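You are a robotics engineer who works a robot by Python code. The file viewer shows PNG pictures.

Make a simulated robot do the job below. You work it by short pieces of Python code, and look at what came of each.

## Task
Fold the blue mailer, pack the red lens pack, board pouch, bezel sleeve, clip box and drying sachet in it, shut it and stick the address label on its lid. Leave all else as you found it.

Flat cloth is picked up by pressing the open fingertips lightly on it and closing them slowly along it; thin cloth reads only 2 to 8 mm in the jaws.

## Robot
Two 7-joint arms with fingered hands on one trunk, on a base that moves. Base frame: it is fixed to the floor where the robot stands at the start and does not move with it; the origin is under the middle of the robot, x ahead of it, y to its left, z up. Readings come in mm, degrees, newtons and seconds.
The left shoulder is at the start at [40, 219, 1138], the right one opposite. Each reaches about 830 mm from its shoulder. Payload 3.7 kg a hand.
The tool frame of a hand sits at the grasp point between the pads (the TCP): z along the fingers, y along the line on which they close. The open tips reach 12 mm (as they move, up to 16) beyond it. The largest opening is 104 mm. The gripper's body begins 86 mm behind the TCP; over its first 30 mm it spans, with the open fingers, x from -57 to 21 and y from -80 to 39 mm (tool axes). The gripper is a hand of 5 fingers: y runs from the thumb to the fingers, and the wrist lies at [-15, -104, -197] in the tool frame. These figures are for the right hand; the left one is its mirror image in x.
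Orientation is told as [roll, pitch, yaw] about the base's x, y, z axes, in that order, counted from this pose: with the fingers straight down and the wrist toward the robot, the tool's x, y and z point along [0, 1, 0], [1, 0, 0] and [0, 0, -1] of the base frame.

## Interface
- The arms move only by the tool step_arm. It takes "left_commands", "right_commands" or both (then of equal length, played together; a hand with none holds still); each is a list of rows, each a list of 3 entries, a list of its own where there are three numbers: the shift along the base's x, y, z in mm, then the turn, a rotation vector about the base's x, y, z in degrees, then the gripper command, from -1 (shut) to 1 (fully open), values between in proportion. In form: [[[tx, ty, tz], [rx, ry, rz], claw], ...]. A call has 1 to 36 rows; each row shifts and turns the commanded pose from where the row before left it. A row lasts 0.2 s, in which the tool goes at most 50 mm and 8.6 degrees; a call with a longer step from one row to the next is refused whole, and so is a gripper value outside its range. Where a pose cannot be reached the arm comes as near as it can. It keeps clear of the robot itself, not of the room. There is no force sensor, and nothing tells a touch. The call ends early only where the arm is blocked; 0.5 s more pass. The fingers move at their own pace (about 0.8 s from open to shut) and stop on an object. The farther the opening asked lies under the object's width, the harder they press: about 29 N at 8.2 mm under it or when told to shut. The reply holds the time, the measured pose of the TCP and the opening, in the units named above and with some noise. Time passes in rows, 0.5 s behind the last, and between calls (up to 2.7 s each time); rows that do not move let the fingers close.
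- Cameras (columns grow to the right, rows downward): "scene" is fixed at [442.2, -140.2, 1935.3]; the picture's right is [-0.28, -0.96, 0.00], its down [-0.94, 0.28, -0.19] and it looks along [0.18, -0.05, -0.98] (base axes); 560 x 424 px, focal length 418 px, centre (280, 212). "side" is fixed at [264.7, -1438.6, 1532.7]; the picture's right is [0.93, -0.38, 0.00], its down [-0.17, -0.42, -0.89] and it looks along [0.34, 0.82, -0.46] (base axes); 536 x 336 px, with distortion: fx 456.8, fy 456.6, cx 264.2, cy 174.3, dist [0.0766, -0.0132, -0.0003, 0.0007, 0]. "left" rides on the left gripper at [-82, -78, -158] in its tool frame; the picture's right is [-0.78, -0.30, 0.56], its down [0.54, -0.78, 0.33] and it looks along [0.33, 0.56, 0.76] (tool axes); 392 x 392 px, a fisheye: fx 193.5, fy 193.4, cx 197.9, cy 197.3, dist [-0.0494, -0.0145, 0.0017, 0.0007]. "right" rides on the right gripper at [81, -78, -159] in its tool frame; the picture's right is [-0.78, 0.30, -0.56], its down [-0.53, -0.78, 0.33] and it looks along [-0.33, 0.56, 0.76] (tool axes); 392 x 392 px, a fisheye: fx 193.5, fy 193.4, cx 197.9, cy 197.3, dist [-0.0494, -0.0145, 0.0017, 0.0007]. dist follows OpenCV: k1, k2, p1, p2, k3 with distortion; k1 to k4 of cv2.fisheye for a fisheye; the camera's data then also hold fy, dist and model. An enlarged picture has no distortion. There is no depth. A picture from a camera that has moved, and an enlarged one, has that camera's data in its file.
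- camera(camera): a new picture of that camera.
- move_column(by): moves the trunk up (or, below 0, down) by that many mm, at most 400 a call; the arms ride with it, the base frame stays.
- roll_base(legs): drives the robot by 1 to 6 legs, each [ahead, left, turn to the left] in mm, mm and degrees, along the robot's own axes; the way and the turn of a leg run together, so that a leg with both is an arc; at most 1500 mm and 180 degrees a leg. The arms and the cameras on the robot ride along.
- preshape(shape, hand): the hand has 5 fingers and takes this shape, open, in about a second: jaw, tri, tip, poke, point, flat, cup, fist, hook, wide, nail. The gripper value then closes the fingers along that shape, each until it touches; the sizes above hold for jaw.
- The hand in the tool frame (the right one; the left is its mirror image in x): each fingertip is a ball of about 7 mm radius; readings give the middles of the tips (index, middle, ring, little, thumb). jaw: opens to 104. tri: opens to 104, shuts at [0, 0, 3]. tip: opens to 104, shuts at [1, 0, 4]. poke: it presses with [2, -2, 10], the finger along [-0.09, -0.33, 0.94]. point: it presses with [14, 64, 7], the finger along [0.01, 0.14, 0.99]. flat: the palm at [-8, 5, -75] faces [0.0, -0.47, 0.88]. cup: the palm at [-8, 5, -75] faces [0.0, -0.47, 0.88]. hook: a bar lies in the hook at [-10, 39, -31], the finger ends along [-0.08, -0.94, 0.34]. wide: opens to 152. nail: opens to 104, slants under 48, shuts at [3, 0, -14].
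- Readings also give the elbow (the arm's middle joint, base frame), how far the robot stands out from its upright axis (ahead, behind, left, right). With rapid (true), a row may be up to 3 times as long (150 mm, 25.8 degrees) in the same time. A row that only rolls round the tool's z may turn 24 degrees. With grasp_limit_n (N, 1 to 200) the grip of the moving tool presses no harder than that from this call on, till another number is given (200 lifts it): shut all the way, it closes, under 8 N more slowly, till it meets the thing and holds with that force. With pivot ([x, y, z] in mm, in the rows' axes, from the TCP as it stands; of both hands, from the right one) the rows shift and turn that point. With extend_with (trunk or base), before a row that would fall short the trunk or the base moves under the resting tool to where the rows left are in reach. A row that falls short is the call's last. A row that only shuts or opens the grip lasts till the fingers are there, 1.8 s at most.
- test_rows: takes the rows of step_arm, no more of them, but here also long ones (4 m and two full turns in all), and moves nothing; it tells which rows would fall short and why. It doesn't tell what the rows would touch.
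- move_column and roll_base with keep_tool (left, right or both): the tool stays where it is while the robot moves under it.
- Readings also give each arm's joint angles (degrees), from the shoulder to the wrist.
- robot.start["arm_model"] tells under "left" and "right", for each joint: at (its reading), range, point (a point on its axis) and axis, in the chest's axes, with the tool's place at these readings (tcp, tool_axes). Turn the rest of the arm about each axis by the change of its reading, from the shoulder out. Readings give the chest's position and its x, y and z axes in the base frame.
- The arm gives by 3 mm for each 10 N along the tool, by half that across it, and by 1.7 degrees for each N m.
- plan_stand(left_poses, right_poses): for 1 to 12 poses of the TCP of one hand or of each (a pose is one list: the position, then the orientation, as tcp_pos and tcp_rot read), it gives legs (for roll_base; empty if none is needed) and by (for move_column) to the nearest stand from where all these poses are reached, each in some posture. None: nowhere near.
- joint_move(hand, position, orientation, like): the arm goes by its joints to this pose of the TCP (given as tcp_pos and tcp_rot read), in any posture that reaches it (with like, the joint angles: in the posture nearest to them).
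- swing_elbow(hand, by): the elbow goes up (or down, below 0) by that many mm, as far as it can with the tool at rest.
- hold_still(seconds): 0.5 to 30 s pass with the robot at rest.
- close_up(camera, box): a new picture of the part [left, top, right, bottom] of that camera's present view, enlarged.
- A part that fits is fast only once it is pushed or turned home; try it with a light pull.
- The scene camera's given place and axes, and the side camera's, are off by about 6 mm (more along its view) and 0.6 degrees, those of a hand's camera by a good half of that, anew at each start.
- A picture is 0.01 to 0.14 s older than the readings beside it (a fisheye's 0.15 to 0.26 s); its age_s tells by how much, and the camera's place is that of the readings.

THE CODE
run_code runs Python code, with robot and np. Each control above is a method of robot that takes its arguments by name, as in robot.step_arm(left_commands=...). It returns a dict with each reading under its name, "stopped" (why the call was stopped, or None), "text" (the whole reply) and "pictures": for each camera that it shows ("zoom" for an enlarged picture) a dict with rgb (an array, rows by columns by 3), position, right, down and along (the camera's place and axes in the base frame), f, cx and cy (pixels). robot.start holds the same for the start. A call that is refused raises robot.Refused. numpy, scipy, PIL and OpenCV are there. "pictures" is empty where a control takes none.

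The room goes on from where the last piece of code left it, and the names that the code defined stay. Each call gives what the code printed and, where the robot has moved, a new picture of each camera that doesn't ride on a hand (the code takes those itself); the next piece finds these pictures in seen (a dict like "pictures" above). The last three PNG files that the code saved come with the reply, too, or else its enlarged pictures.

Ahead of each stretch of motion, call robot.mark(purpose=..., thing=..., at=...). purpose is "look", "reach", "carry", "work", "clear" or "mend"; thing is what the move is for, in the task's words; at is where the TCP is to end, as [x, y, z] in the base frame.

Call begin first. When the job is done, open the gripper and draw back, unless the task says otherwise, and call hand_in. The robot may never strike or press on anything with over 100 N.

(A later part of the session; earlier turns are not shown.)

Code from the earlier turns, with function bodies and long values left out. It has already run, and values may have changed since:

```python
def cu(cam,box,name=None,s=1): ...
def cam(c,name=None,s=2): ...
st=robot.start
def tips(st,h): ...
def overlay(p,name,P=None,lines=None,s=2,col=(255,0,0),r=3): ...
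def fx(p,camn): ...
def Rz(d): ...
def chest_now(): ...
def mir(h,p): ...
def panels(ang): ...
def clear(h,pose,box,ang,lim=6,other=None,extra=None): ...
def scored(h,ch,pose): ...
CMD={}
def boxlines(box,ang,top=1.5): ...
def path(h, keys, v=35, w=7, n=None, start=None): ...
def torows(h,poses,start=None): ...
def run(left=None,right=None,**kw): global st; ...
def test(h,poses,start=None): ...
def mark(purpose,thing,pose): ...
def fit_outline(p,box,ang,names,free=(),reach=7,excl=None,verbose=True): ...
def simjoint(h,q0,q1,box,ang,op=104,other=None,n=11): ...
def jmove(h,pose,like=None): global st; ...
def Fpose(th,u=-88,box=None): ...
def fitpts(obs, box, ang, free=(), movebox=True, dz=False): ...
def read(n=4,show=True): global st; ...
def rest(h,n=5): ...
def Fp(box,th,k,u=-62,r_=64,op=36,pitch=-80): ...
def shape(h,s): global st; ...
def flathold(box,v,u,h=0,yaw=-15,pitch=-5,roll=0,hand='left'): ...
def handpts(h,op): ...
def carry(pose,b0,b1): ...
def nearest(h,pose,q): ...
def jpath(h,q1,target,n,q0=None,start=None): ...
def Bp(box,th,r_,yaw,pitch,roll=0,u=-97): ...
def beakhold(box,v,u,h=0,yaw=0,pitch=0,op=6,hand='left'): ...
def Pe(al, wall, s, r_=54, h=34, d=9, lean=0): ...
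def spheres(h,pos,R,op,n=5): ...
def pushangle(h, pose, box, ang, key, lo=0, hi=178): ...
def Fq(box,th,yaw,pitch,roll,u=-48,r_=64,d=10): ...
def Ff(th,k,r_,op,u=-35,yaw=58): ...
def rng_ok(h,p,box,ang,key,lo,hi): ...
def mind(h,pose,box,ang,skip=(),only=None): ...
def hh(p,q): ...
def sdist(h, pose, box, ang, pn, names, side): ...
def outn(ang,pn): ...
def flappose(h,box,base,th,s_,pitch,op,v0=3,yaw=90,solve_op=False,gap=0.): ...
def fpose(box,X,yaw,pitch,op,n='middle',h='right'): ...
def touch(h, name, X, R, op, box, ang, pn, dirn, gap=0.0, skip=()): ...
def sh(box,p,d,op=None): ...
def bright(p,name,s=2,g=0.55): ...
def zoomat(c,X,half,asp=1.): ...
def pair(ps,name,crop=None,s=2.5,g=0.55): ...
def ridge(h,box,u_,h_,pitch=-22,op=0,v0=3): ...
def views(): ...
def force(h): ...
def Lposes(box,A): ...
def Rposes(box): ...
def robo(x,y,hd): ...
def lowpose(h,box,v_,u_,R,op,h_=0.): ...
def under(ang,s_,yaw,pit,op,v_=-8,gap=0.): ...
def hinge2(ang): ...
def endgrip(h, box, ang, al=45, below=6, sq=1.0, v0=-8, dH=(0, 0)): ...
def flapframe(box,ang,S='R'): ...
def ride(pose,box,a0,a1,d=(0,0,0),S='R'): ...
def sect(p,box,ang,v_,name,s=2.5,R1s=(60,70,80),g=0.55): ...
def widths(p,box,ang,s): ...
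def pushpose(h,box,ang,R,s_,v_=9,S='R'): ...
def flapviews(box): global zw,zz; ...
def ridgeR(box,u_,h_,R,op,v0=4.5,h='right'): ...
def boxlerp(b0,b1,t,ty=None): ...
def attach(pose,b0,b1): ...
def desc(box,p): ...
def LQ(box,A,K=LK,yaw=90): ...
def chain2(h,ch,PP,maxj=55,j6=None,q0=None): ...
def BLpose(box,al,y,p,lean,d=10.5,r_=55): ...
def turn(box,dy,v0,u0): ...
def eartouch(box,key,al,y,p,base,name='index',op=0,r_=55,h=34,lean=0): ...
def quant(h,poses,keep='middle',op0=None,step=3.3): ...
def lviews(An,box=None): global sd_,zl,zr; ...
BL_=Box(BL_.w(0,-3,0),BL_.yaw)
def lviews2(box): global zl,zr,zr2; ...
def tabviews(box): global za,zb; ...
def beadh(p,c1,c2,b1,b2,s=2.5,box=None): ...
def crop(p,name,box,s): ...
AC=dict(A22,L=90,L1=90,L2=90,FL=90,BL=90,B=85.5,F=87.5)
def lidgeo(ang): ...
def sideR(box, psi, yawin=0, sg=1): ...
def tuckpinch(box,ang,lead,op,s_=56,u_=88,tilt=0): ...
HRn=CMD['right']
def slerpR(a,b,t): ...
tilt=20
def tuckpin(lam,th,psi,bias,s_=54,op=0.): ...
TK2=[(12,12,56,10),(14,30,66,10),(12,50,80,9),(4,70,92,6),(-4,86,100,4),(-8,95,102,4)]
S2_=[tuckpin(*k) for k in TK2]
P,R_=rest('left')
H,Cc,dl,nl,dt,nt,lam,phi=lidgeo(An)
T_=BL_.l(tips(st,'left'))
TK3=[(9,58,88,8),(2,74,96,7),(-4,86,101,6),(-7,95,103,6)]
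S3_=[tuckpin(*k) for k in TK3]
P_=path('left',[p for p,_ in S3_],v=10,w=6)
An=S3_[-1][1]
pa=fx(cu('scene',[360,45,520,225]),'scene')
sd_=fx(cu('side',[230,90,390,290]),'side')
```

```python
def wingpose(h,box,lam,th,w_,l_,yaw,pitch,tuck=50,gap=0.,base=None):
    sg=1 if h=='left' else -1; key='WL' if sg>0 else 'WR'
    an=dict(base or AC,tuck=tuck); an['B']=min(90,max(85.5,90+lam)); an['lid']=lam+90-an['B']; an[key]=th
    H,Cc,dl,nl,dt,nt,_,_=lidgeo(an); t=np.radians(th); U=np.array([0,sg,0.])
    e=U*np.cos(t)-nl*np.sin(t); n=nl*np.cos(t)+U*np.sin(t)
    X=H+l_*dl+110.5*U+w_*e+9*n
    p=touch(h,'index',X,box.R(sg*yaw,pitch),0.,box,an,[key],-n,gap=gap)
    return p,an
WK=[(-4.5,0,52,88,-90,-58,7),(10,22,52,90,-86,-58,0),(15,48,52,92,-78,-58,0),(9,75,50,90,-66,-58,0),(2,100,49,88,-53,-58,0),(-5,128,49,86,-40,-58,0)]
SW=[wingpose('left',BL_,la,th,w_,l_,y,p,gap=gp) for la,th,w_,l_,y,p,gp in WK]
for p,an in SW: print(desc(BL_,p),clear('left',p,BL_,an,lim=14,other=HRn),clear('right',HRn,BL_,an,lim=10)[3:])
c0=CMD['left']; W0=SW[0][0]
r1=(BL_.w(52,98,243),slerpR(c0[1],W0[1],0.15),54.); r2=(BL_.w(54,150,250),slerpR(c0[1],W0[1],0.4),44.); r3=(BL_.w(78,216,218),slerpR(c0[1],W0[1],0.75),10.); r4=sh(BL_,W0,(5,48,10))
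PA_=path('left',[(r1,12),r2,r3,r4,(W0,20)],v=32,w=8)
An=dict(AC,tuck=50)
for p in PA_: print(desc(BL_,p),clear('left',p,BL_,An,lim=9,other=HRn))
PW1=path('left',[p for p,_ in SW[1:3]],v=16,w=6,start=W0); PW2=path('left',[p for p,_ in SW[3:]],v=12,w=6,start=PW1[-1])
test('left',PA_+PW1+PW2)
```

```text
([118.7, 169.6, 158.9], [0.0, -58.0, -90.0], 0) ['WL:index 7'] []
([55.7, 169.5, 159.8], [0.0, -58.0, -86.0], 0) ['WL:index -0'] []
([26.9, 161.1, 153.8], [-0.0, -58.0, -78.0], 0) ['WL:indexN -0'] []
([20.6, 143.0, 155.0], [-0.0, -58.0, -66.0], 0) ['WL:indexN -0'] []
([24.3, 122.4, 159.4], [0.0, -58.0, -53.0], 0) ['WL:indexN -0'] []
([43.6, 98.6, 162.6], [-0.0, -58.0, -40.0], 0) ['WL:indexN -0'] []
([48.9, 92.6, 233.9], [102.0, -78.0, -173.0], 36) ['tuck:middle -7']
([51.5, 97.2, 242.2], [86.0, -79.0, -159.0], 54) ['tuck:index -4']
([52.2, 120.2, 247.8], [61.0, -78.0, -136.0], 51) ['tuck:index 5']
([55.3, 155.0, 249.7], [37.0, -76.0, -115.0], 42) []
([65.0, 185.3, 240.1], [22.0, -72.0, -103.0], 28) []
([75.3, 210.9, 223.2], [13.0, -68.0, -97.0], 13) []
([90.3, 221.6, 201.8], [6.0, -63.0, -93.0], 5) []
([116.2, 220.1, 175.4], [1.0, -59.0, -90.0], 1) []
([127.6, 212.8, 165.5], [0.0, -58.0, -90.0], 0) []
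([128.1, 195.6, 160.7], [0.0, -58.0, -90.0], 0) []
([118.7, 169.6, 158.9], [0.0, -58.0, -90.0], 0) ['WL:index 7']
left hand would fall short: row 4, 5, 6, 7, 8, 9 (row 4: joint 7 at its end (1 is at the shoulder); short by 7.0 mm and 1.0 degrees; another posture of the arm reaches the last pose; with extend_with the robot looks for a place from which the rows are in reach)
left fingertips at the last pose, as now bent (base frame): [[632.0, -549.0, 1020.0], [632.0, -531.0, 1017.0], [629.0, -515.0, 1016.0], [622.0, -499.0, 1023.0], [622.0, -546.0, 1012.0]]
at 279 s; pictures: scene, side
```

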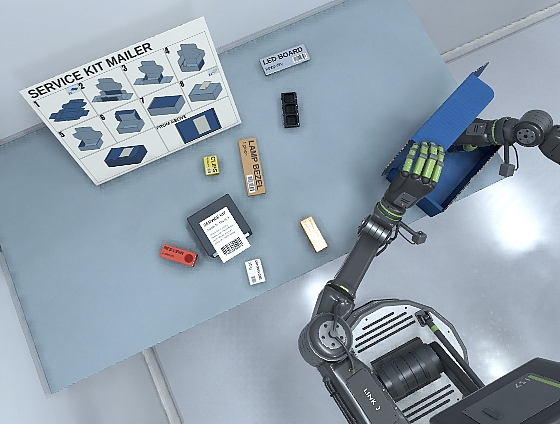

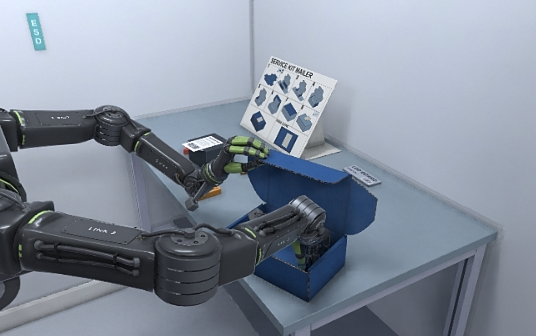

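```python
qn=np.array(st['left_joint angles']); ch=chest_now()
def follow(h,poses,q0,ch=None):
    ch=ch or chest_now(); q=np.array(q0); out=[]
    for p in poses:
        Q,EL,m=scored(h,ch,p)
        if len(Q)==0: out.append(None); continue
        i=(np.abs(Q-q)**2).sum(1).argmin(); q=Q[i]; out.append((q.round().astype(int).tolist(),round(m[i])))
    return out
for o in follow('left',PA_+PW1+PW2,qn): print(o)
for nm,p in (('W0',W0),('r4',r4),('last',SW[-1][0])):
    Q,EL,m=scored('left',ch,p); print(nm)
    for q,e,mm in list(zip(Q,EL,m))[::2]:
        if mm>5: print('  ',q.round().astype(int).tolist(),e.round().tolist(),round(mm))
```

```text
([84, 12, -112, 71, -88, -63, 164], 8)
([87, 14, -113, 74, -87, -59, 166], 6)
([91, 19, -115, 81, -86, -55, 169], 3)
([43, 13, -33, 88, -54, 24, 91], 36)
([46, 22, -38, 89, -49, 24, 97], 45)
([47, 26, -37, 88, -52, 30, 104], 49)
([49, 27, -38, 83, -53, 36, 108], 50)
([53, 25, -39, 72, -52, 44, 106], 48)
([55, 22, -40, 66, -50, 46, 103], 45)
([55, 20, -41, 63, -51, 46, 102], 43)
([55, 16, -41, 62, -53, 44, 102], 39)
([53, 18, -40, 69, -57, 41, 106], 41)
([50, 19, -40, 75, -61, 38, 111], 42)
([48, 19, -39, 80, -67, 35, 116], 42)
([45, 20, -39, 86, -74, 32, 122], 43)
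([46, 23, -46, 92, -79, 22, 131], 41)
([39, 19, -40, 98, -107, 23, 151], 21)
([33, 12, -35, 101, -129, 26, 164], 8)
([29, 5, -32, 103, -146, 30, 170], 2)
([22, -8, -25, 104, -155, 35, 163], 9)
([17, -22, -19, 104, -162, 36, 152], 1)
([50, 13, -65, 102, -26, -46, 68], 36)
([50, 9, -65, 99, -29, -51, 69], 32)
([50, 5, -65, 95, -32, -55, 70], 28)
W0
   [48, -4, 0, 62, 84, -67, -70] [274.0, -278.0, 943.0] 19
   [49, 3, -13, 62, 96, -59, -70] [271.0, -242.0, 946.0] 26
   [51, 10, -27, 62, 110, -51, -72] [270.0, -207.0, 958.0] 33
   [55, 16, -41, 62, 127, -44, -78] [272.0, -177.0, 979.0] 37
   [61, 21, -56, 62, 146, -38, -86] [275.0, -152.0, 1006.0] 18
   [81, 26, -96, 62, -156, -36, -119] [292.0, -129.0, 1092.0] 8
   [89, 24, -113, 62, -135, -41, -130] [300.0, -136.0, 1127.0] 29
   [96, 20, -128, 62, -117, -48, -137] [308.0, -152.0, 1159.0] 19
   [48, -12, 13, 62, 72, -75, -72] [279.0, -314.0, 949.0] 11
   [48, -4, 0, 62, -96, 67, 110] [274.0, -278.0, 943.0] 19
   [49, 3, -13, 62, -84, 59, 110] [271.0, -242.0, 946.0] 26
   [51, 10, -27, 62, -70, 51, 108] [270.0, -207.0, 958.0] 33
   [55, 16, -41, 62, -53, 44, 102] [272.0, -177.0, 979.0] 39
   [61, 21, -56, 62, -34, 38, 94] [275.0, -152.0, 1006.0] 44
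   [69, 25, -71, 62, -11, 35, 81] [281.0, -136.0, 1039.0] 48
   [77, 26, -88, 62, 13, 35, 67] [288.0, -129.0, 1074.0] 49
   [85, 25, -105, 62, 35, 38, 55] [296.0, -131.0, 1110.0] 42
   [93, 22, -121, 62, 55, 44, 46] [304.0, -143.0, 1144.0] 26
   [99, 18, -136, 62, 71, 51, 41] [313.0, -163.0, 1173.0] 11
   [49, -15, 19, 62, -114, 78, 107] [283.0, -331.0, 956.0] 8
   [48, -8, 6, 62, -102, 71, 109] [277.0, -296.0, 945.0] 15
r4
   [46, 1, 0, 68, 87, -70, -66] [263.0, -250.0, 934.0] 24
   [47, 9, -12, 68, 99, -61, -67] [257.0, -210.0, 939.0] 32
   [49, 17, -26, 68, 113, -53, -69] [253.0, -173.0, 955.0] 40
   [54, 24, -40, 68, 129, -45, -75] [251.0, -141.0, 979.0] 35
   [61, 29, -56, 68, 149, -40, -85] [253.0, -116.0, 1011.0] 15
   [84, 33, -99, 68, -153, -39, -120] [269.0, -94.0, 1107.0] 11
   [93, 31, -117, 68, -133, -44, -130] [278.0, -104.0, 1145.0] 30
   [100, 26, -133, 68, -116, -51, -137] [289.0, -123.0, 1179.0] 14
   [49, -15, 26, 68, 63, -87, -71] [282.0, -325.0, 953.0] 8
   [47, -7, 13, 68, 75, -78, -68] [272.0, -289.0, 939.0] 16
   [46, 1, 0, 68, -93, 70, 114] [263.0, -250.0, 934.0] 24
   [47, 9, -12, 68, -81, 61, 113] [257.0, -210.0, 939.0] 32
   [49, 17, -26, 68, -67, 53, 111] [253.0, -173.0, 955.0] 40
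   [54, 24, -40, 68, -51, 45, 105] [251.0, -141.0, 979.0] 47
   [61, 29, -56, 68, -31, 40, 95] [253.0, -116.0, 1011.0] 52
   [69, 33, -73, 68, -9, 37, 82] [258.0, -100.0, 1048.0] 56
   [79, 34, -90, 68, 15, 37, 67] [265.0, -94.0, 1087.0] 57
   [88, 32, -108, 68, 37, 41, 55] [273.0, -98.0, 1126.0] 39
   [97, 29, -125, 68, 56, 47, 46] [284.0, -112.0, 1162.0] 22
   [103, 23, -141, 68, 71, 55, 41] [295.0, -135.0, 1194.0] 6
   [48, -11, 19, 68, -111, 83, 111] [277.0, -308.0, 945.0] 12
   [46, -3, 7, 68, -99, 74, 113] [267.0, -270.0, 935.0] 20
last
   [30, -11, -39, 95, -34, -39, 37] [203.0, -343.0, 880.0] 12
   [37, -4, -49, 95, -35, -45, 51] [230.0, -298.0, 897.0] 19
   [46, 2, -59, 95, -34, -52, 64] [258.0, -260.0, 926.0] 25
   [55, 7, -71, 95, -31, -58, 76] [284.0, -232.0, 966.0] 30
   [66, 9, -83, 95, -27, -63, 87] [306.0, -216.0, 1013.0] 32
   [77, 10, -95, 95, -22, -68, 99] [323.0, -212.0, 1065.0] 33
   [87, 8, -107, 95, -16, -72, 110] [334.0, -221.0, 1119.0] 31
   [97, 3, -119, 95, -10, -74, 122] [338.0, -242.0, 1169.0] 26
   [106, -3, -129, 95, -3, -76, 133] [335.0, -274.0, 1214.0] 18
   [113, -10, -139, 95, 4, -75, 145] [325.0, -315.0, 1249.0] 8
   [30, -11, -39, 95, 146, 39, -143] [203.0, -343.0, 880.0] 12
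   [37, -4, -49, 95, 145, 45, -129] [230.0, -298.0, 897.0] 19
   [46, 2, -59, 95, 146, 52, -116] [258.0, -260.0, 926.0] 18
   [55, 7, -71, 95, 149, 58, -104] [284.0, -232.0, 966.0] 15
   [66, 9, -83, 95, 153, 63, -93] [306.0, -216.0, 1013.0] 11
   [77, 10, -95, 95, 158, 68, -81] [323.0, -212.0, 1065.0] 6
at 279 s; pictures: none, as the robot has not moved
```

```python
def wingplan(pitch,yaws,roll=0):
    WK=[(-4.5,0,52,88,7),(10,22,52,90,0),(15,48,52,92,0),(9,75,50,90,0),(2,100,49,88,0),(-5,128,49,86,0)]
    SW=[wingpose('left',BL_,la,th,w_,l_,y,pt,gap=gp) for (la,th,w_,l_,gp),y,pt in zip(WK,yaws,pitch)]
    W0=SW[0][0]
    r1=(BL_.w(52,98,243),slerpR(c0[1],W0[1],0.1),54.); r2=(BL_.w(54,150,250),slerpR(c0[1],W0[1],0.3),44.); r3=(BL_.w(78,216,218),slerpR(c0[1],W0[1],0.7),10.); r4=sh(BL_,W0,(5,48,10))
    PA_=path('left',[(r1,12),r2,r3,r4,(W0,20)],v=32,w=8)
    PW1=path('left',[p for p,_ in SW[1:3]],v=16,w=6,start=W0); PW2=path('left',[p for p,_ in SW[3:]],v=12,w=6,start=PW1[-1])
    return SW,PA_,PW1,PW2
for pitch,yaws in (([-80]*6,[-90,-86,-78,-66,-53,-42]),([-80,-76,-70,-64,-60,-58],[-90,-86,-78,-66,-53,-42])):
    SW,PA_,PW1,PW2=wingplan(pitch,yaws)
    print(pitch); test('left',PA_+PW1+PW2)
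    print(follow('left',(PA_+PW1+PW2)[::2],qn))
Q,EL,m=scored('left',ch,c0)
for q,e,mm in list(zip(Q,EL,m)):
    if mm>0: print('  ',q.round().astype(int).tolist(),e.round().tolist(),round(mm))
print(st['left_elbow'])
```

```text
[-80, -80, -80, -80, -80, -80]
left hand would fall short: row 5, 6, 7, 8, 9 (row 5: joint 7 at its end (1 is at the shoulder); short by 31.0 mm and 4.0 degrees; another posture of the arm reaches the last pose; with extend_with the robot looks for a place from which the rows are in reach)
left fingertips at the last pose, as now bent (base frame): [[631.0, -549.0, 1020.0], [633.0, -531.0, 1017.0], [631.0, -516.0, 1013.0], [623.0, -499.0, 1017.0], [625.0, -546.0, 1009.0]]
[([83, 11, -112, 70, -88, -64, 164], 8), ([87, 17, -115, 77, -88, -63, 168], 4), ([36, 6, -21, 83, -48, 38, 80], 29), ([37, 11, -19, 76, -45, 48, 86], 32), ([45, 9, -20, 55, -42, 59, 81], 21), ([47, 3, -21, 50, -43, 58, 77], 19), ([39, 5, -21, 64, -47, 52, 81], 17), ([33, 5, -21, 75, -51, 44, 83], 22), ([25, 3, -24, 87, -55, 31, 81], 26), ([20, -1, -27, 92, -56, 17, 71], 22), ([16, -11, -26, 92, -53, 8, 53], 8), ([15, -21, -23, 88, -23, 7, 10], 2)]
[-80, -76, -70, -64, -60, -58]
left hand would fall short: row 5, 6, 7, 8, 9 (row 5: joint 7 at its end (1 is at the shoulder); short by 31.0 mm and 4.0 degrees; another posture of the arm reaches the last pose; with extend_with the robot looks for a place from which the rows are in reach)
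left fingertips at the last pose, as now bent (base frame): [[632.0, -550.0, 1020.0], [633.0, -531.0, 1017.0], [631.0, -516.0, 1016.0], [624.0, -499.0, 1023.0], [623.0, -546.0, 1012.0]]
[([83, 11, -112, 70, -88, -64, 164], 8), ([87, 17, -115, 77, -88, -63, 168], 4), ([36, 6, -21, 83, -48, 38, 80], 29), ([37, 11, -19, 76, -45, 48, 86], 32), ([45, 9, -20, 55, -42, 59, 81], 21), ([47, 3, -21, 50, -43, 58, 77], 19), ([39, 5, -21, 65, -49, 51, 83], 19), ([35, 9, -27, 78, -49, 39, 87], 27), ([35, 18, -41, 93, -56, 15, 97], 41), ([48, 25, -63, 100, -42, -14, 92], 44), ([54, 22, -71, 103, -31, -35, 83], 41), ([55, 15, -71, 101, -29, -48, 77], 38), ([56, 8, -71, 95, -30, -55, 76], 31)]
   [34, -20, -6, 68, 118, -48, -125] [224.0, -377.0, 905.0] 3
   [34, -16, -12, 68, 126, -44, -128] [227.0, -357.0, 901.0] 7
   [35, -12, -18, 68, 135, -41, -132] [230.0, -337.0, 900.0] 11
   [37, -9, -24, 68, 146, -38, -138] [235.0, -317.0, 902.0] 14
   [39, -5, -30, 68, 157, -36, -144] [240.0, -298.0, 906.0] 7
   [61, 12, -76, 68, -125, -45, 171] [291.0, -205.0, 991.0] 1
   [65, 12, -84, 68, -116, -49, 168] [299.0, -200.0, 1009.0] 4
   [69, 13, -91, 68, -109, -53, 166] [307.0, -198.0, 1028.0] 6
   [73, 12, -98, 68, -102, -57, 165] [314.0, -198.0, 1047.0] 7
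   [77, 11, -105, 68, -95, -61, 164] [320.0, -201.0, 1066.0] 8
   [81, 10, -112, 68, -89, -65, 164] [326.0, -207.0, 1085.0] 8
   [85, 8, -119, 68, -83, -70, 164] [331.0, -215.0, 1102.0] 8
   [88, 6, -126, 68, -77, -74, 165] [335.0, -225.0, 1119.0] 7
   [92, 4, -132, 68, -72, -78, 166] [338.0, -237.0, 1135.0] 6
   [94, 1, -139, 68, -66, -82, 168] [341.0, -252.0, 1149.0] 4
   [97, -3, -145, 68, -60, -86, 170] [342.0, -267.0, 1161.0] 2
   [34, -20, -6, 68, -62, 48, 55] [224.0, -377.0, 905.0] 3
   [34, -16, -12, 68, -54, 44, 52] [227.0, -357.0, 901.0] 7
   [35, -12, -18, 68, -45, 41, 48] [230.0, -337.0, 900.0] 11
   [37, -9, -24, 68, -34, 38, 42] [235.0, -317.0, 902.0] 14
   [39, -5, -30, 68, -23, 36, 36] [240.0, -298.0, 906.0] 18
   [41, -2, -36, 68, -11, 35, 29] [246.0, -280.0, 912.0] 21
   [43, 1, -43, 68, 1, 34, 21] [253.0, -263.0, 921.0] 24
   [46, 4, -49, 68, 13, 35, 14] [260.0, -248.0, 931.0] 27
   [50, 7, -56, 68, 25, 36, 7] [268.0, -234.0, 944.0] 30
   [53, 9, -62, 68, 36, 39, 0] [276.0, -222.0, 958.0] 32
   [57, 11, -69, 68, 46, 41, -5] [284.0, -212.0, 974.0] 34
   [61, 12, -76, 68, 55, 45, -9] [291.0, -205.0, 991.0] 35
   [65, 12, -84, 68, 64, 49, -12] [299.0, -200.0, 1009.0] 35
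   [69, 13, -91, 68, 71, 53, -14] [307.0, -198.0, 1028.0] 36
   [73, 12, -98, 68, 78, 57, -15] [314.0, -198.0, 1047.0] 35
   [77, 11, -105, 68, 85, 61, -16] [320.0, -201.0, 1066.0] 34
   [81, 10, -112, 68, 91, 65, -16] [326.0, -207.0, 1085.0] 33
   [85, 8, -119, 68, 97, 70, -16] [331.0, -215.0, 1102.0] 28
   [88, 6, -126, 68, 103, 74, -15] [335.0, -225.0, 1119.0] 21
   [92, 4, -132, 68, 108, 78, -14] [338.0, -237.0, 1135.0] 15
   [94, 1, -139, 68, 114, 82, -12] [341.0, -252.0, 1149.0] 8
   [97, -3, -145, 68, 120, 86, -10] [342.0, -267.0, 1161.0] 2
[328.9, -202.1, 1083.6]
at 279 s; pictures: scene, side
```

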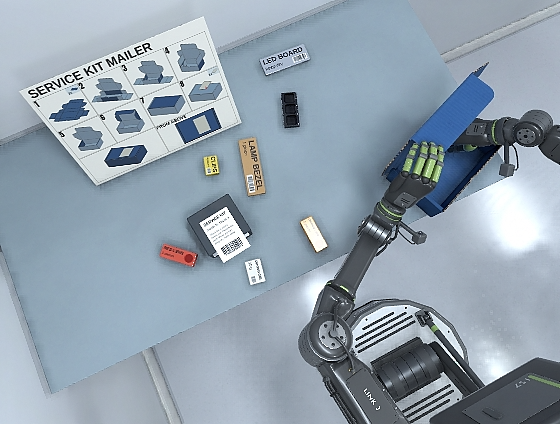

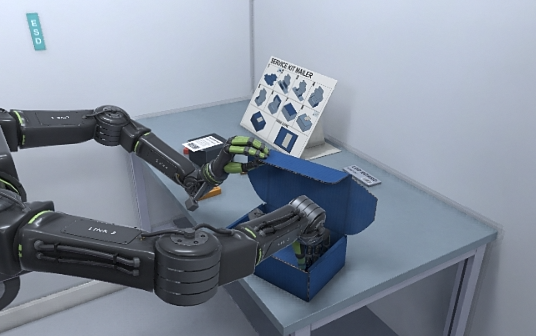

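```python
def sideR2(box,psi,az,tl,sg=1):
    # from the side; az turns the fingers toward +v about the vertical
    return Rz(sg*az)@sideR(box,psi,sg*tl,sg)
def wingposeR(h,box,lam,th,w_,l_,R,op,tuck=50,gap=0.,base=None,fn='index'):
    sg=1 if h=='left' else -1; key='WL' if sg>0 else 'WR'
    an=dict(base or AC,tuck=tuck); an['B']=min(90,max(85.5,90+lam)); an['lid']=lam+90-an['B']; an[key]=th
    H,Cc,dl,nl,dt,nt,_,_=lidgeo(an); t=np.radians(th); U=np.array([0,sg,0.])
    e=U*np.cos(t)-nl*np.sin(t); n=nl*np.cos(t)+U*np.sin(t)
    X=H+l_*dl+110.5*U+w_*e+9*n
    return touch(h,fn,X,R,op,box,an,[key],-n,gap=gap,skip=((key,'thumb'),)),an
def wingplan2(psi,azs,tl,op):
    WK=[(-4.5,0,52,95,7),(10,22,52,97,0),(15,48,52,98,0),(9,75,50,96,0),(2,100,49,94,0),(-5,128,49,92,0)]
    SW=[wingposeR('left',BL_,la,th,w_,l_,sideR2(BL_,psi,az,tl),op,gap=gp,fn='middle') for (la,th,w_,l_,gp),az in zip(WK,azs)]
    W0=SW[0][0]
    r1=(BL_.w(54,98,246),slerpR(c0[1],W0[1],0.25),50.); r2=(BL_.w(60,152,250),slerpR(c0[1],W0[1],0.55),48.); r3=(BL_.w(74,212,220),slerpR(c0[1],W0[1],0.85),op); r4=sh(BL_,W0,(3,46,8))
    PA_=path('left',[(r1,12),r2,r3,r4,(W0,20)],v=32,w=8)
    PW1=path('left',[p for p,_ in SW[1:3]],v=16,w=6,start=W0); PW2=path('left',[p for p,_ in SW[3:]],v=12,w=6,start=PW1[-1])
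    return SW,PA_,PW1,PW2
for psi,azs,tl,op in ((0,[0,2,10,24,38,52],10,44.),(25,[0,2,10,24,38,52],10,44.),(50,[0,2,10,24,38,52],10,44.)):
    SW,PA_,PW1,PW2=wingplan2(psi,azs,tl,op)
    print(psi,len(PA_)); test('left',PA_+PW1+PW2)
    print(follow('left',(PA_+PW1+PW2)[::3],qn))
    for p,an in SW: print('   ',BL_.l(p[0]).round(),clear('left',p,BL_,an,lim=12,other=HRn))
```

```text
0 17
every row is in reach
left fingertips at the last pose, as now bent (base frame): [[632.0, -569.0, 1041.0], [628.0, -573.0, 1024.0], [621.0, -576.0, 1010.0], [607.0, -573.0, 997.0], [627.0, -581.0, 1040.0]]
[([79, 12, -105, 72, -88, -60, 164], 8), ([78, 17, -98, 83, -71, -52, 163], 9), ([76, 25, -92, 97, -50, -48, 160], 12), ([81, 34, -94, 107, -31, -47, 167], 5), ([75, 40, -86, 110, -9, -39, 165], 7), ([74, 35, -86, 104, -3, -36, 166], 6), ([72, 31, -85, 108, -4, -45, 165], 7), ([69, 26, -85, 114, -7, -61, 165], 7), ([65, 10, -84, 109, -14, -85, 165], 7), ([63, -6, -81, 92, -20, -99, 164], 8), ([67, -17, -82, 72, -19, -104, 169], 3)]
    [ 81. 165. 182.] ['WL:index 7']
    [ 20. 163. 182.] ['WL:middle -0']
    [ -9. 149. 175.] ['WL:middle -0']
    [-10. 123. 176.] ['WL:index -0']
    [ -0.  97. 181.] ['WL:index -0']
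    [ 27.  67. 184.] ['WL:middleN -0']
25 14
every row is in reach
left fingertips at the last pose, as now bent (base frame): [[630.0, -574.0, 1031.0], [627.0, -570.0, 1013.0], [620.0, -566.0, 999.0], [607.0, -558.0, 988.0], [625.0, -584.0, 1025.0]]
[([79, 12, -105, 72, -89, -59, 165], 7), ([78, 19, -99, 85, -73, -52, 165], 7), ([77, 30, -94, 100, -56, -47, 167], 5), ([70, 39, -87, 106, -44, -39, 171], 1), ([61, 33, -78, 97, -42, -31, 170], 2), ([59, 30, -78, 101, -38, -37, 162], 10), ([57, 28, -79, 108, -36, -47, 156], 16), ([53, 15, -81, 108, -40, -69, 148], 24), ([51, -1, -80, 95, -45, -86, 143], 22), ([52, -15, -76, 75, -51, -93, 144], 8)]
    [ 89. 165. 167.] ['WL:index 7']
    [ 23. 165. 170.] ['WL:index -0']
    [ -8. 152. 162.] ['WL:index -0']
    [-11. 127. 163.] ['WL:index -0']
    [ -3.  99. 167.] ['WL:index -0']
    [ 24.  67. 171.] ['WL:indexN -0']
50 11
left hand would fall short: row 8, 9, 27 (row 8: joint 7 at its end (1 is at the shoulder); short by 37.0 mm and 4.0 degrees; another posture of the arm reaches the last pose; with extend_with the robot looks for a place from which the rows are in reach)
left fingertips at the last pose, as now bent (base frame): [[628.0, -574.0, 1020.0], [625.0, -562.0, 1006.0], [619.0, -553.0, 994.0], [607.0, -541.0, 986.0], [622.0, -580.0, 1010.0]]
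[([83, 11, -112, 72, -84, -64, 165], 7), ([85, 23, -109, 89, -72, -58, 172], 0), ([27, 13, -27, 98, -73, 7, 140], 32), ([25, 1, -16, 85, -70, 19, 128], 24), ([22, -2, -19, 90, -80, 16, 134], 21), ([15, -4, -22, 98, -96, 11, 146], 18), ([3, -21, -21, 101, -95, 5, 121], -27), ([9, -21, -35, 91, -112, -27, 132], -15), ([24, -22, -47, 73, -103, -57, 129], 1)]
    [ 97. 165. 154.] ['WL:thumb -1']
    [ 32. 167. 158.] ['WL:index -0']
    [ -1. 156. 150.] ['WL:index -0']
    [ -7. 132. 150.] ['WL:index -0']
    [ -0. 104. 155.] ['WL:indexN -0']
    [ 25.  72. 158.] ['WL:indexN -0']
at 279 s; pictures: scene, side
```

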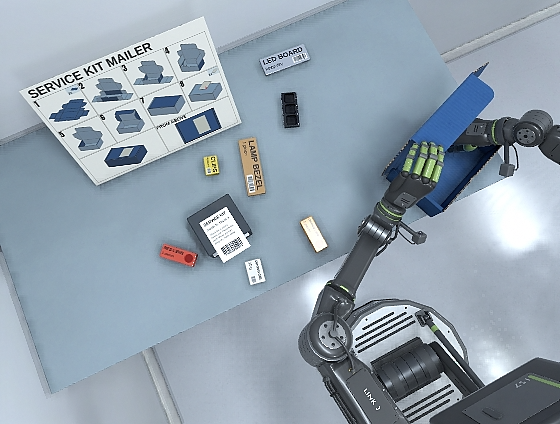

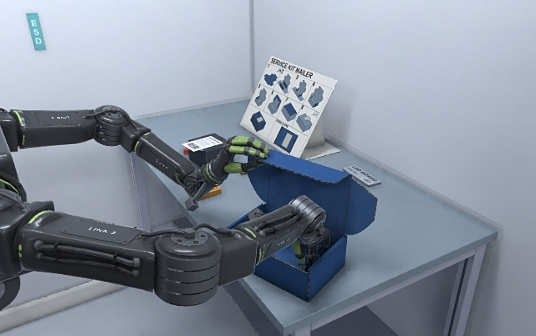

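```python
SW,PA_,PW1,PW2=wingplan2(20,[0,2,8,16,26,34],10,48.)
An=dict(AC,tuck=50)
for p in PA_[2:]:
    c_=clear('left',p,BL_,An,lim=6,other=HRn)
    if c_: print(BL_.l(p[0]).round(),c_)
P1=path('left',[SW[1][0]],v=16,start=PA_[-1])
r=robot.test_rows(left_commands=torows('left',PA_+P1+path('left',[p for p,_ in SW[2:]],v=14,start=P1[-1]))); print(r['text'][:200])
if r['text'].startswith('every'):
    mark('work','blue mailer (left lid wing)',SW[-1][0])
    ok=run(left=PA_+P1)
    print((force('left')@Rz(BL_.yaw)).round(),BL_.l(tips(st,'left')).round(1))
    An=SW[1][1]
    pa=fx(cu('scene',[360,45,520,225]),'scene'); overlay(pa,'a.png',lines=boxlines(BL_,An,0),s=2)
    sd_=fx(cu('side',[230,90,390,290]),'side'); overlay(sd_,'b.png',lines=boxlines(BL_,An,0),s=2)
```

```text
[ 54.  98. 246.] ['tuck:index -4']
[ 56. 106. 248.] ['tuck:index 3']
every row is in reach
left fingertips at the last pose, as now bent (base frame): [[623.0, -574.0, 1033.0], [620.0, -570.0, 1015.0], [614.0, -567.0, 1000.0], [604.0, -556.0, 989.0], [614.0, -582.0, 10
clock 283.8 rows 20
left tcp [569.9, -497.6, 1023.9] off [-0.9  0.   1.6] rot off 0.4 open 48.7 q [48, 25, -66, 111, -26, -44, 142]
right tcp [670.1, -686.9, 863.9] off [ 4.3 -0.4  8. ] rot off 0.7 open 4.6 q [86, 49, -98, 71, 110, -44, -32]
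left joints allow a turn about the tool's z of: [30.0, -140.0]
[-5.  0. 10.] [[ 47.7 161.1 188.4]
 [ 52.  163.4 172.8]
 [ 57.6 169.8 158.6]
 [ 62.7 186.  146.4]
 [-10.7 160.3 161.2]]
at 284 s; pictures: scene, side, a.png, b.png
```

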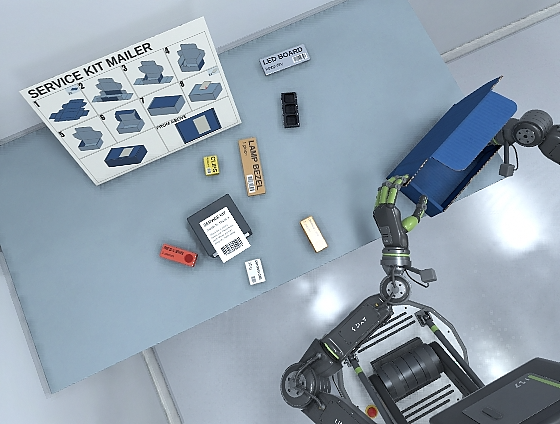

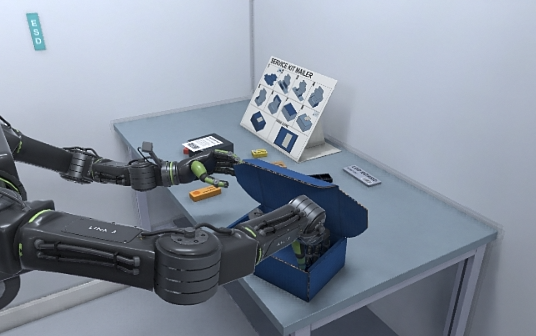

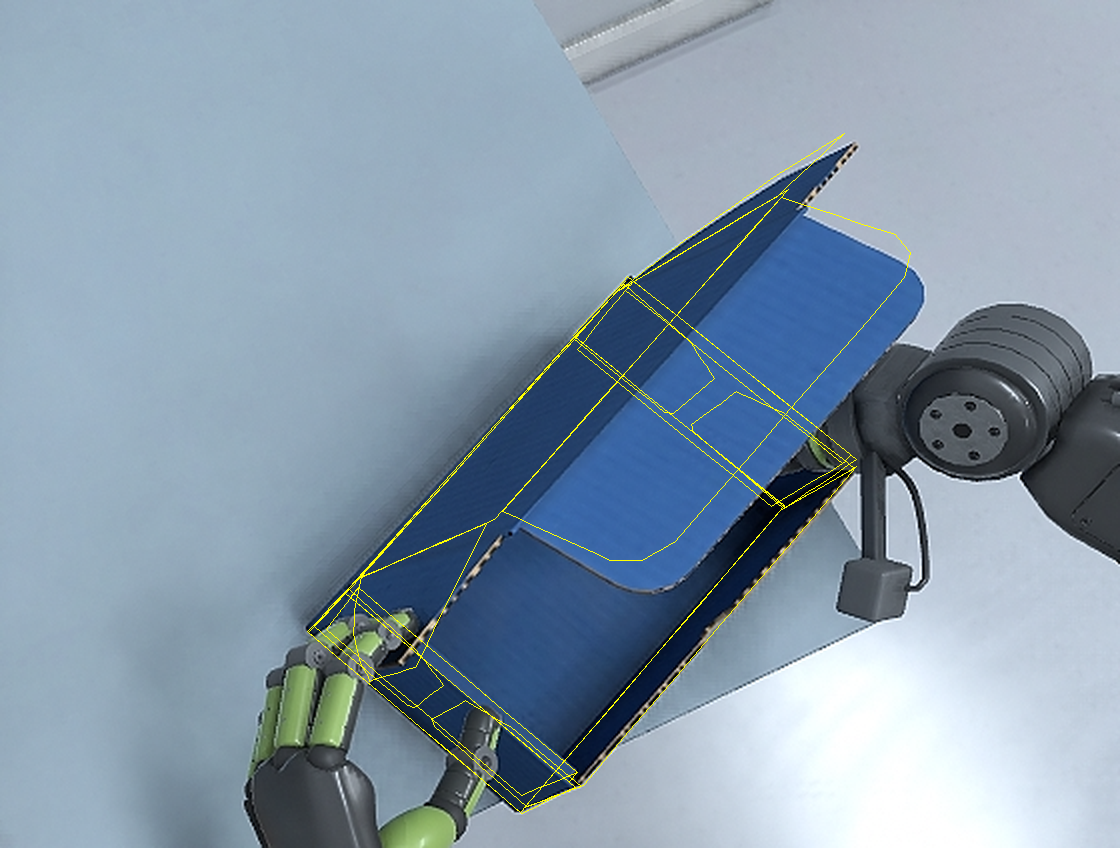

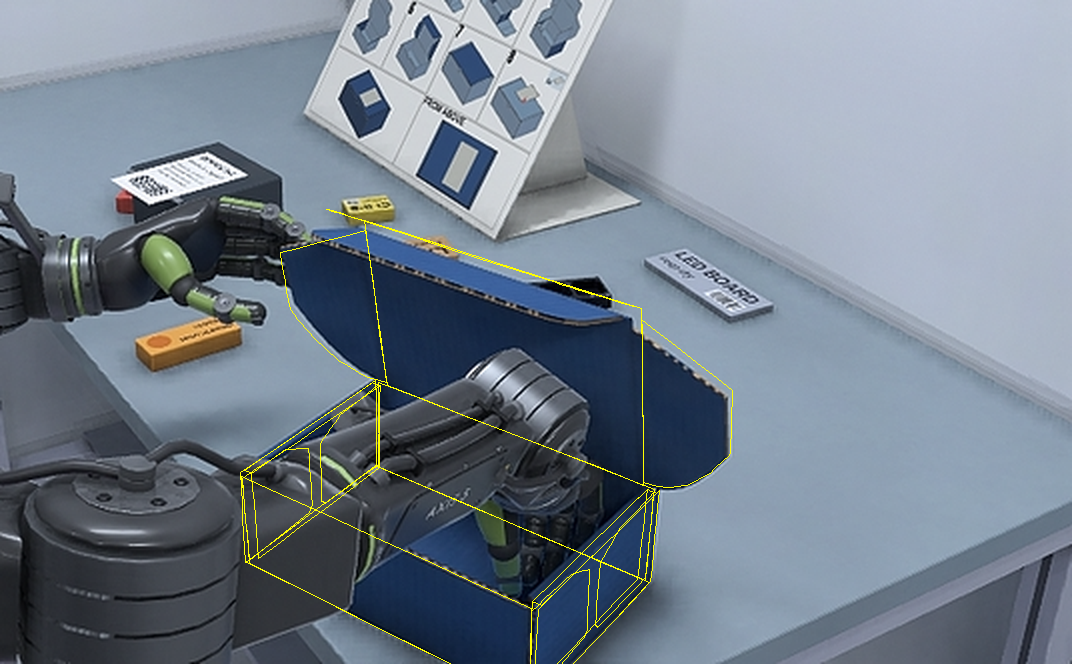

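```python
b_,An=fitpts([(sd_,728,396,2,'WR',5),(pa,855,146,2,'WR',5),(pa,803,215,2,'tuck',0),(pa,401,662,2,'WL',5),(pa,917,312,2,'tuck',5),(pa,518,530,2,'tuck',1),(sd_,281,254,2,'WL',5)],BL_,SW[1][1],('B','lid','tuck','WL'),False)
TR=An['tuck']
WK=[(18,30,52,86,5),(17,52,50,82,11),(10,76,49,82,18),(2,100,48,84,26),(-5,127,48,86,34)]
SW2=[wingposeR('left',BL_,la,th,w_,l_,sideR2(BL_,20,az,10),48.,tuck=TR,fn='middle') for la,th,w_,l_,az in WK]
print(BL_.l(CMD['left'][0]).round())
for p,an in SW2: print('   ',BL_.l(p[0]).round(),clear('left',p,BL_,an,lim=12,other=HRn),clear('right',HRn,BL_,an,lim=15)[1:-2])
P2=path('left',[p for p,_ in SW2[:3]],v=10,w=5)
ok=run(left=P2)
def wl_look(An):
    global pa,sd_
    print((force('left')@Rz(BL_.yaw)).round(),BL_.l(tips(st,'left')).round(1))
    pa=fx(cu('scene',[360,45,520,225]),'scene'); overlay(pa,'a.png',lines=boxlines(BL_,An,0),s=2)
    sd_=fx(cu('side',[230,90,390,290]),'side'); overlay(sd_,'b.png',lines=boxlines(BL_,An,0),s=2)
wl_look(SW2[2][1])
```

```text
fit [637.5, -648.8, 30.5, 88.8, 16.1, 53.8, 10.2] res [-1.   2.7 -0.4  0.6 -3.3 -0.2 -0.   2.   0.1  0.   0.4 -0.8 -0.1 -3.   0.  -0.  -0. ]
[ 19. 164. 171.]
    [  1. 160. 154.] ['WL:index -0'] ['tuck:wrist 14']
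    [-10. 146. 146.] ['WL:index -0'] []
    [-13. 127. 150.] ['WL:index -0'] []
    [ -6. 102. 160.] ['WL:indexN -0'] []
    [ 17.  74. 167.] ['WL:indexN -0'] []
clock 285.7 rows 7
left tcp [560.0, -543.3, 1002.7] off [-2.   2.6  1.4] rot off 0.3 open 48.8 q [40, 8, -69, 106, -44, -66, 139]
right tcp [669.0, -688.6, 864.7] off [ 3.2 -2.1  8.8] rot off 0.4 open 4.4 q [86, 49, -98, 70, 110, -45, -32]
left joints allow a turn about the tool's z of: [260.0, -60.0]
[ 1. 11.  8.] [[ 15.3 134.7 167.4]
 [ 19.3 138.4 151.5]
 [ 23.  146.  137.3]
 [ 23.3 162.8 124.9]
 [-40.1 117.9 140.1]]
at 286 s; pictures: scene, side, a.png, b.png
```

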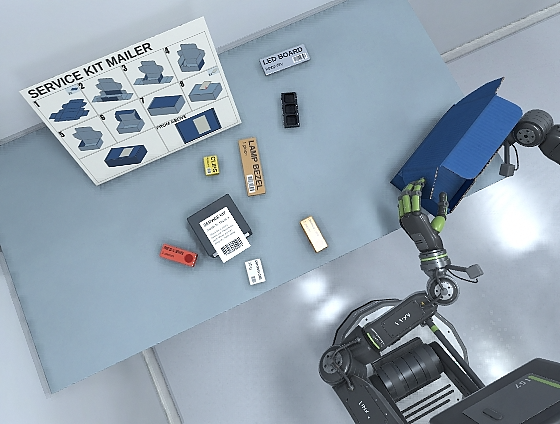

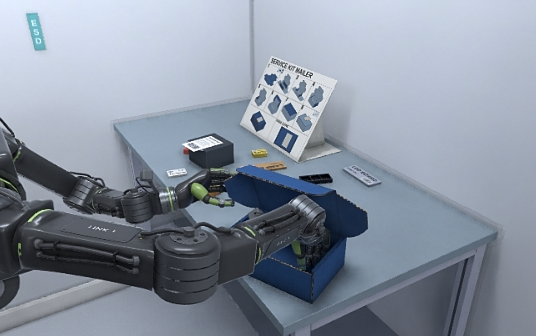

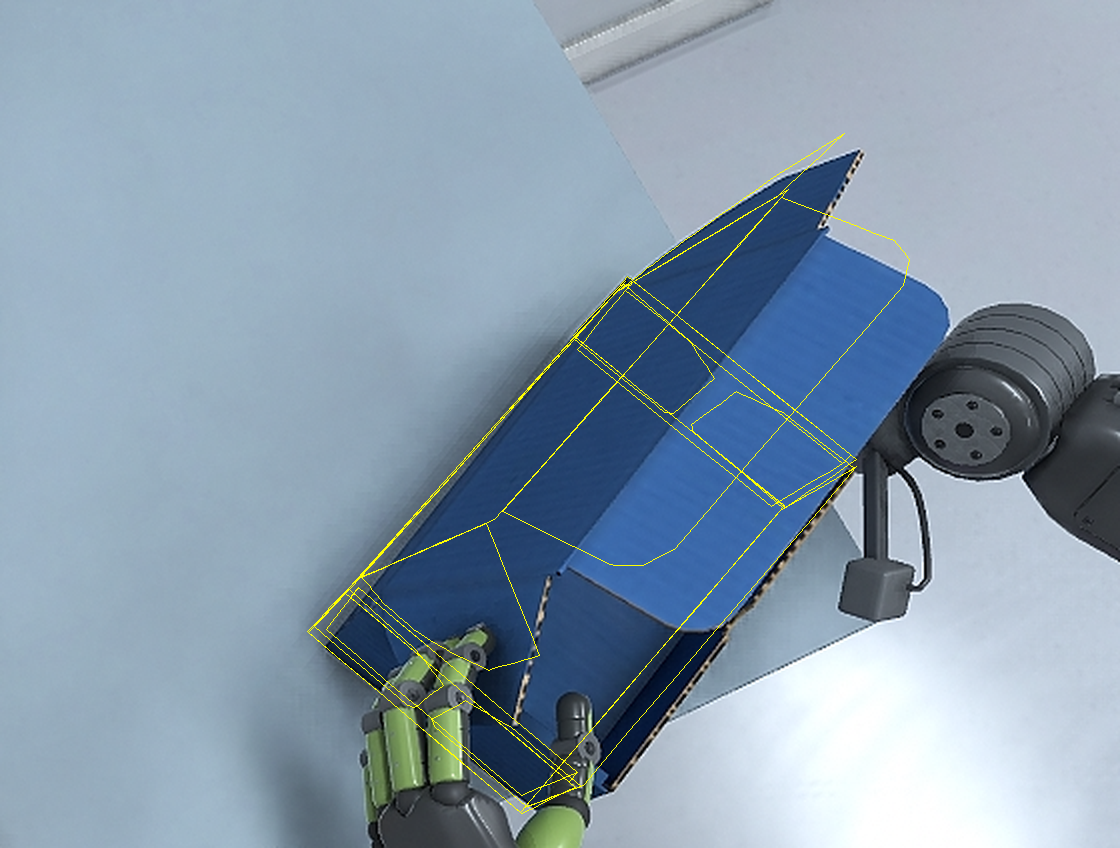

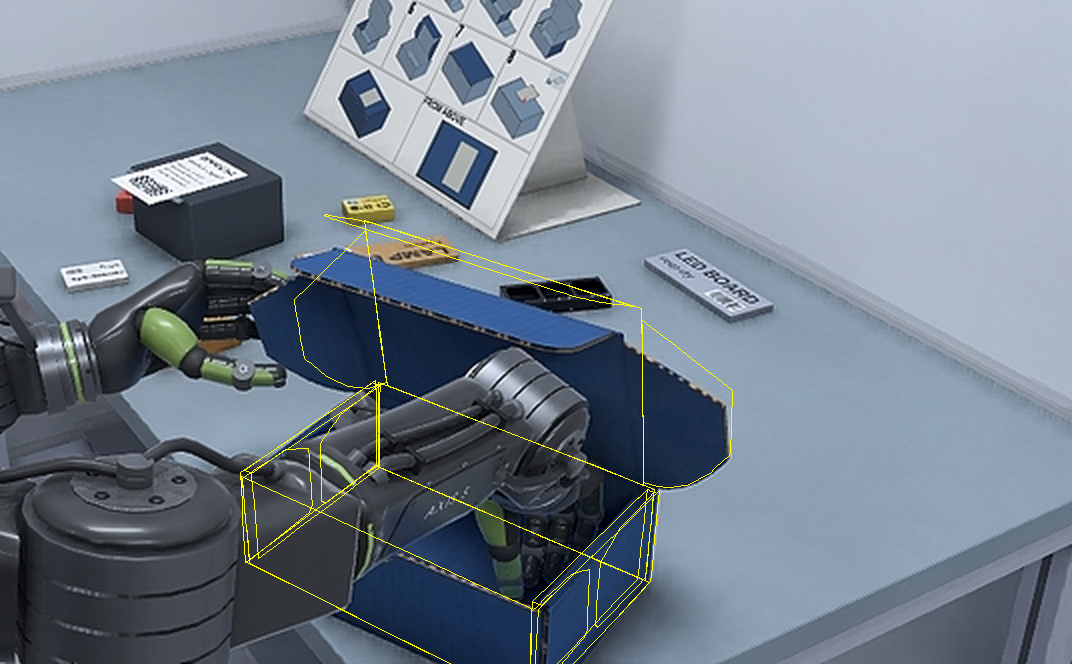

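```python
Bn,An=fitpts([(sd_,727,403,2,'WR',5),(pa,861,152,2,'WR',5),(pa,828,236,2,'tuck',0),(pa,515,724,2,'WL',5),(pa,568,570,2,'tuck',1),(sd_,249,301,2,'WL',5),(pa,610,790,2,'F',2),(pa,328,641,2,'L',1),(sd_,540,610,2,'F',3),(pa,728,626,2,'tuck',4)],BL_,dict(SW2[0][1]),('B','lid','tuck','WL'),True)
overlay(pa,'a.png',lines=boxlines(Bn,An,0),s=2); overlay(sd_,'b.png',lines=boxlines(Bn,An,0),s=2)
H,Cc,dl,nl,dt,nt,lam,phi=lidgeo(An); T_=Bn.l(tips(st,'left')); t=np.radians(An['WL']); U=np.array([0,1.,0]); e=U*np.cos(t)-nl*np.sin(t); n=nl*np.cos(t)+U*np.sin(t)
D=T_-H-110.5*U; print('lam',lam,'w',(D@e).round(),'n',(D@n).round(1),'l',(D@dl).round())
print(Bn.l(np.array(st['right_tcp_pos'])).round(1),clear('right',HRn,Bn,An,lim=25))
print(panels(An)['WL'].round(1))
rest('left')
bright(fx(cam('right'),'right'),'c.png',2.5)
```

```text
fit [635.3, -654.7, 34.2, 93.4, 15.2, 69.4, 39.1] res [-2.   4.5  2.2  2.4 -4.3 -1.7 -0.6  0.6 -0.5 -2.4 -0.6  1.   1.7 -1.  -2.3  3.7  4.1  1.4 -0.2 -0.4]
lam 18.600993551544107 w [28. 32. 38. 52. 57.] n [  7.4   8.6  12.8  21.4 -49.2] l [100.  83.  68.  56.  92.]
[  8.8 -47.   13.8] ['base:middle -6', 'B:ring 16', 'lid:palm2 11', 'tuck:wrist -6', 'R1:palm2 24', 'R2:little 24', 'table:middleN -6', 'frame:middleN -6']
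[[ 71.6 110.5  79.2]
 [ 59.5 124.1  80.5]
 [ 44.3 138.4  89.1]
 [ 27.2 152.  105.4]
 [ 10.2 163.7 126.1]
 [ -6.4 163.7 175.4]
 [ 26.9 110.5 211.9]]
left pos [ 559.6 -543.5 1003.3] sd [0. 0. 0.] off [-2.4  2.4  2.1] rot [-0.06, 0.09, 0.16]
at 286 s; pictures: a.png, b.png, c.png
```

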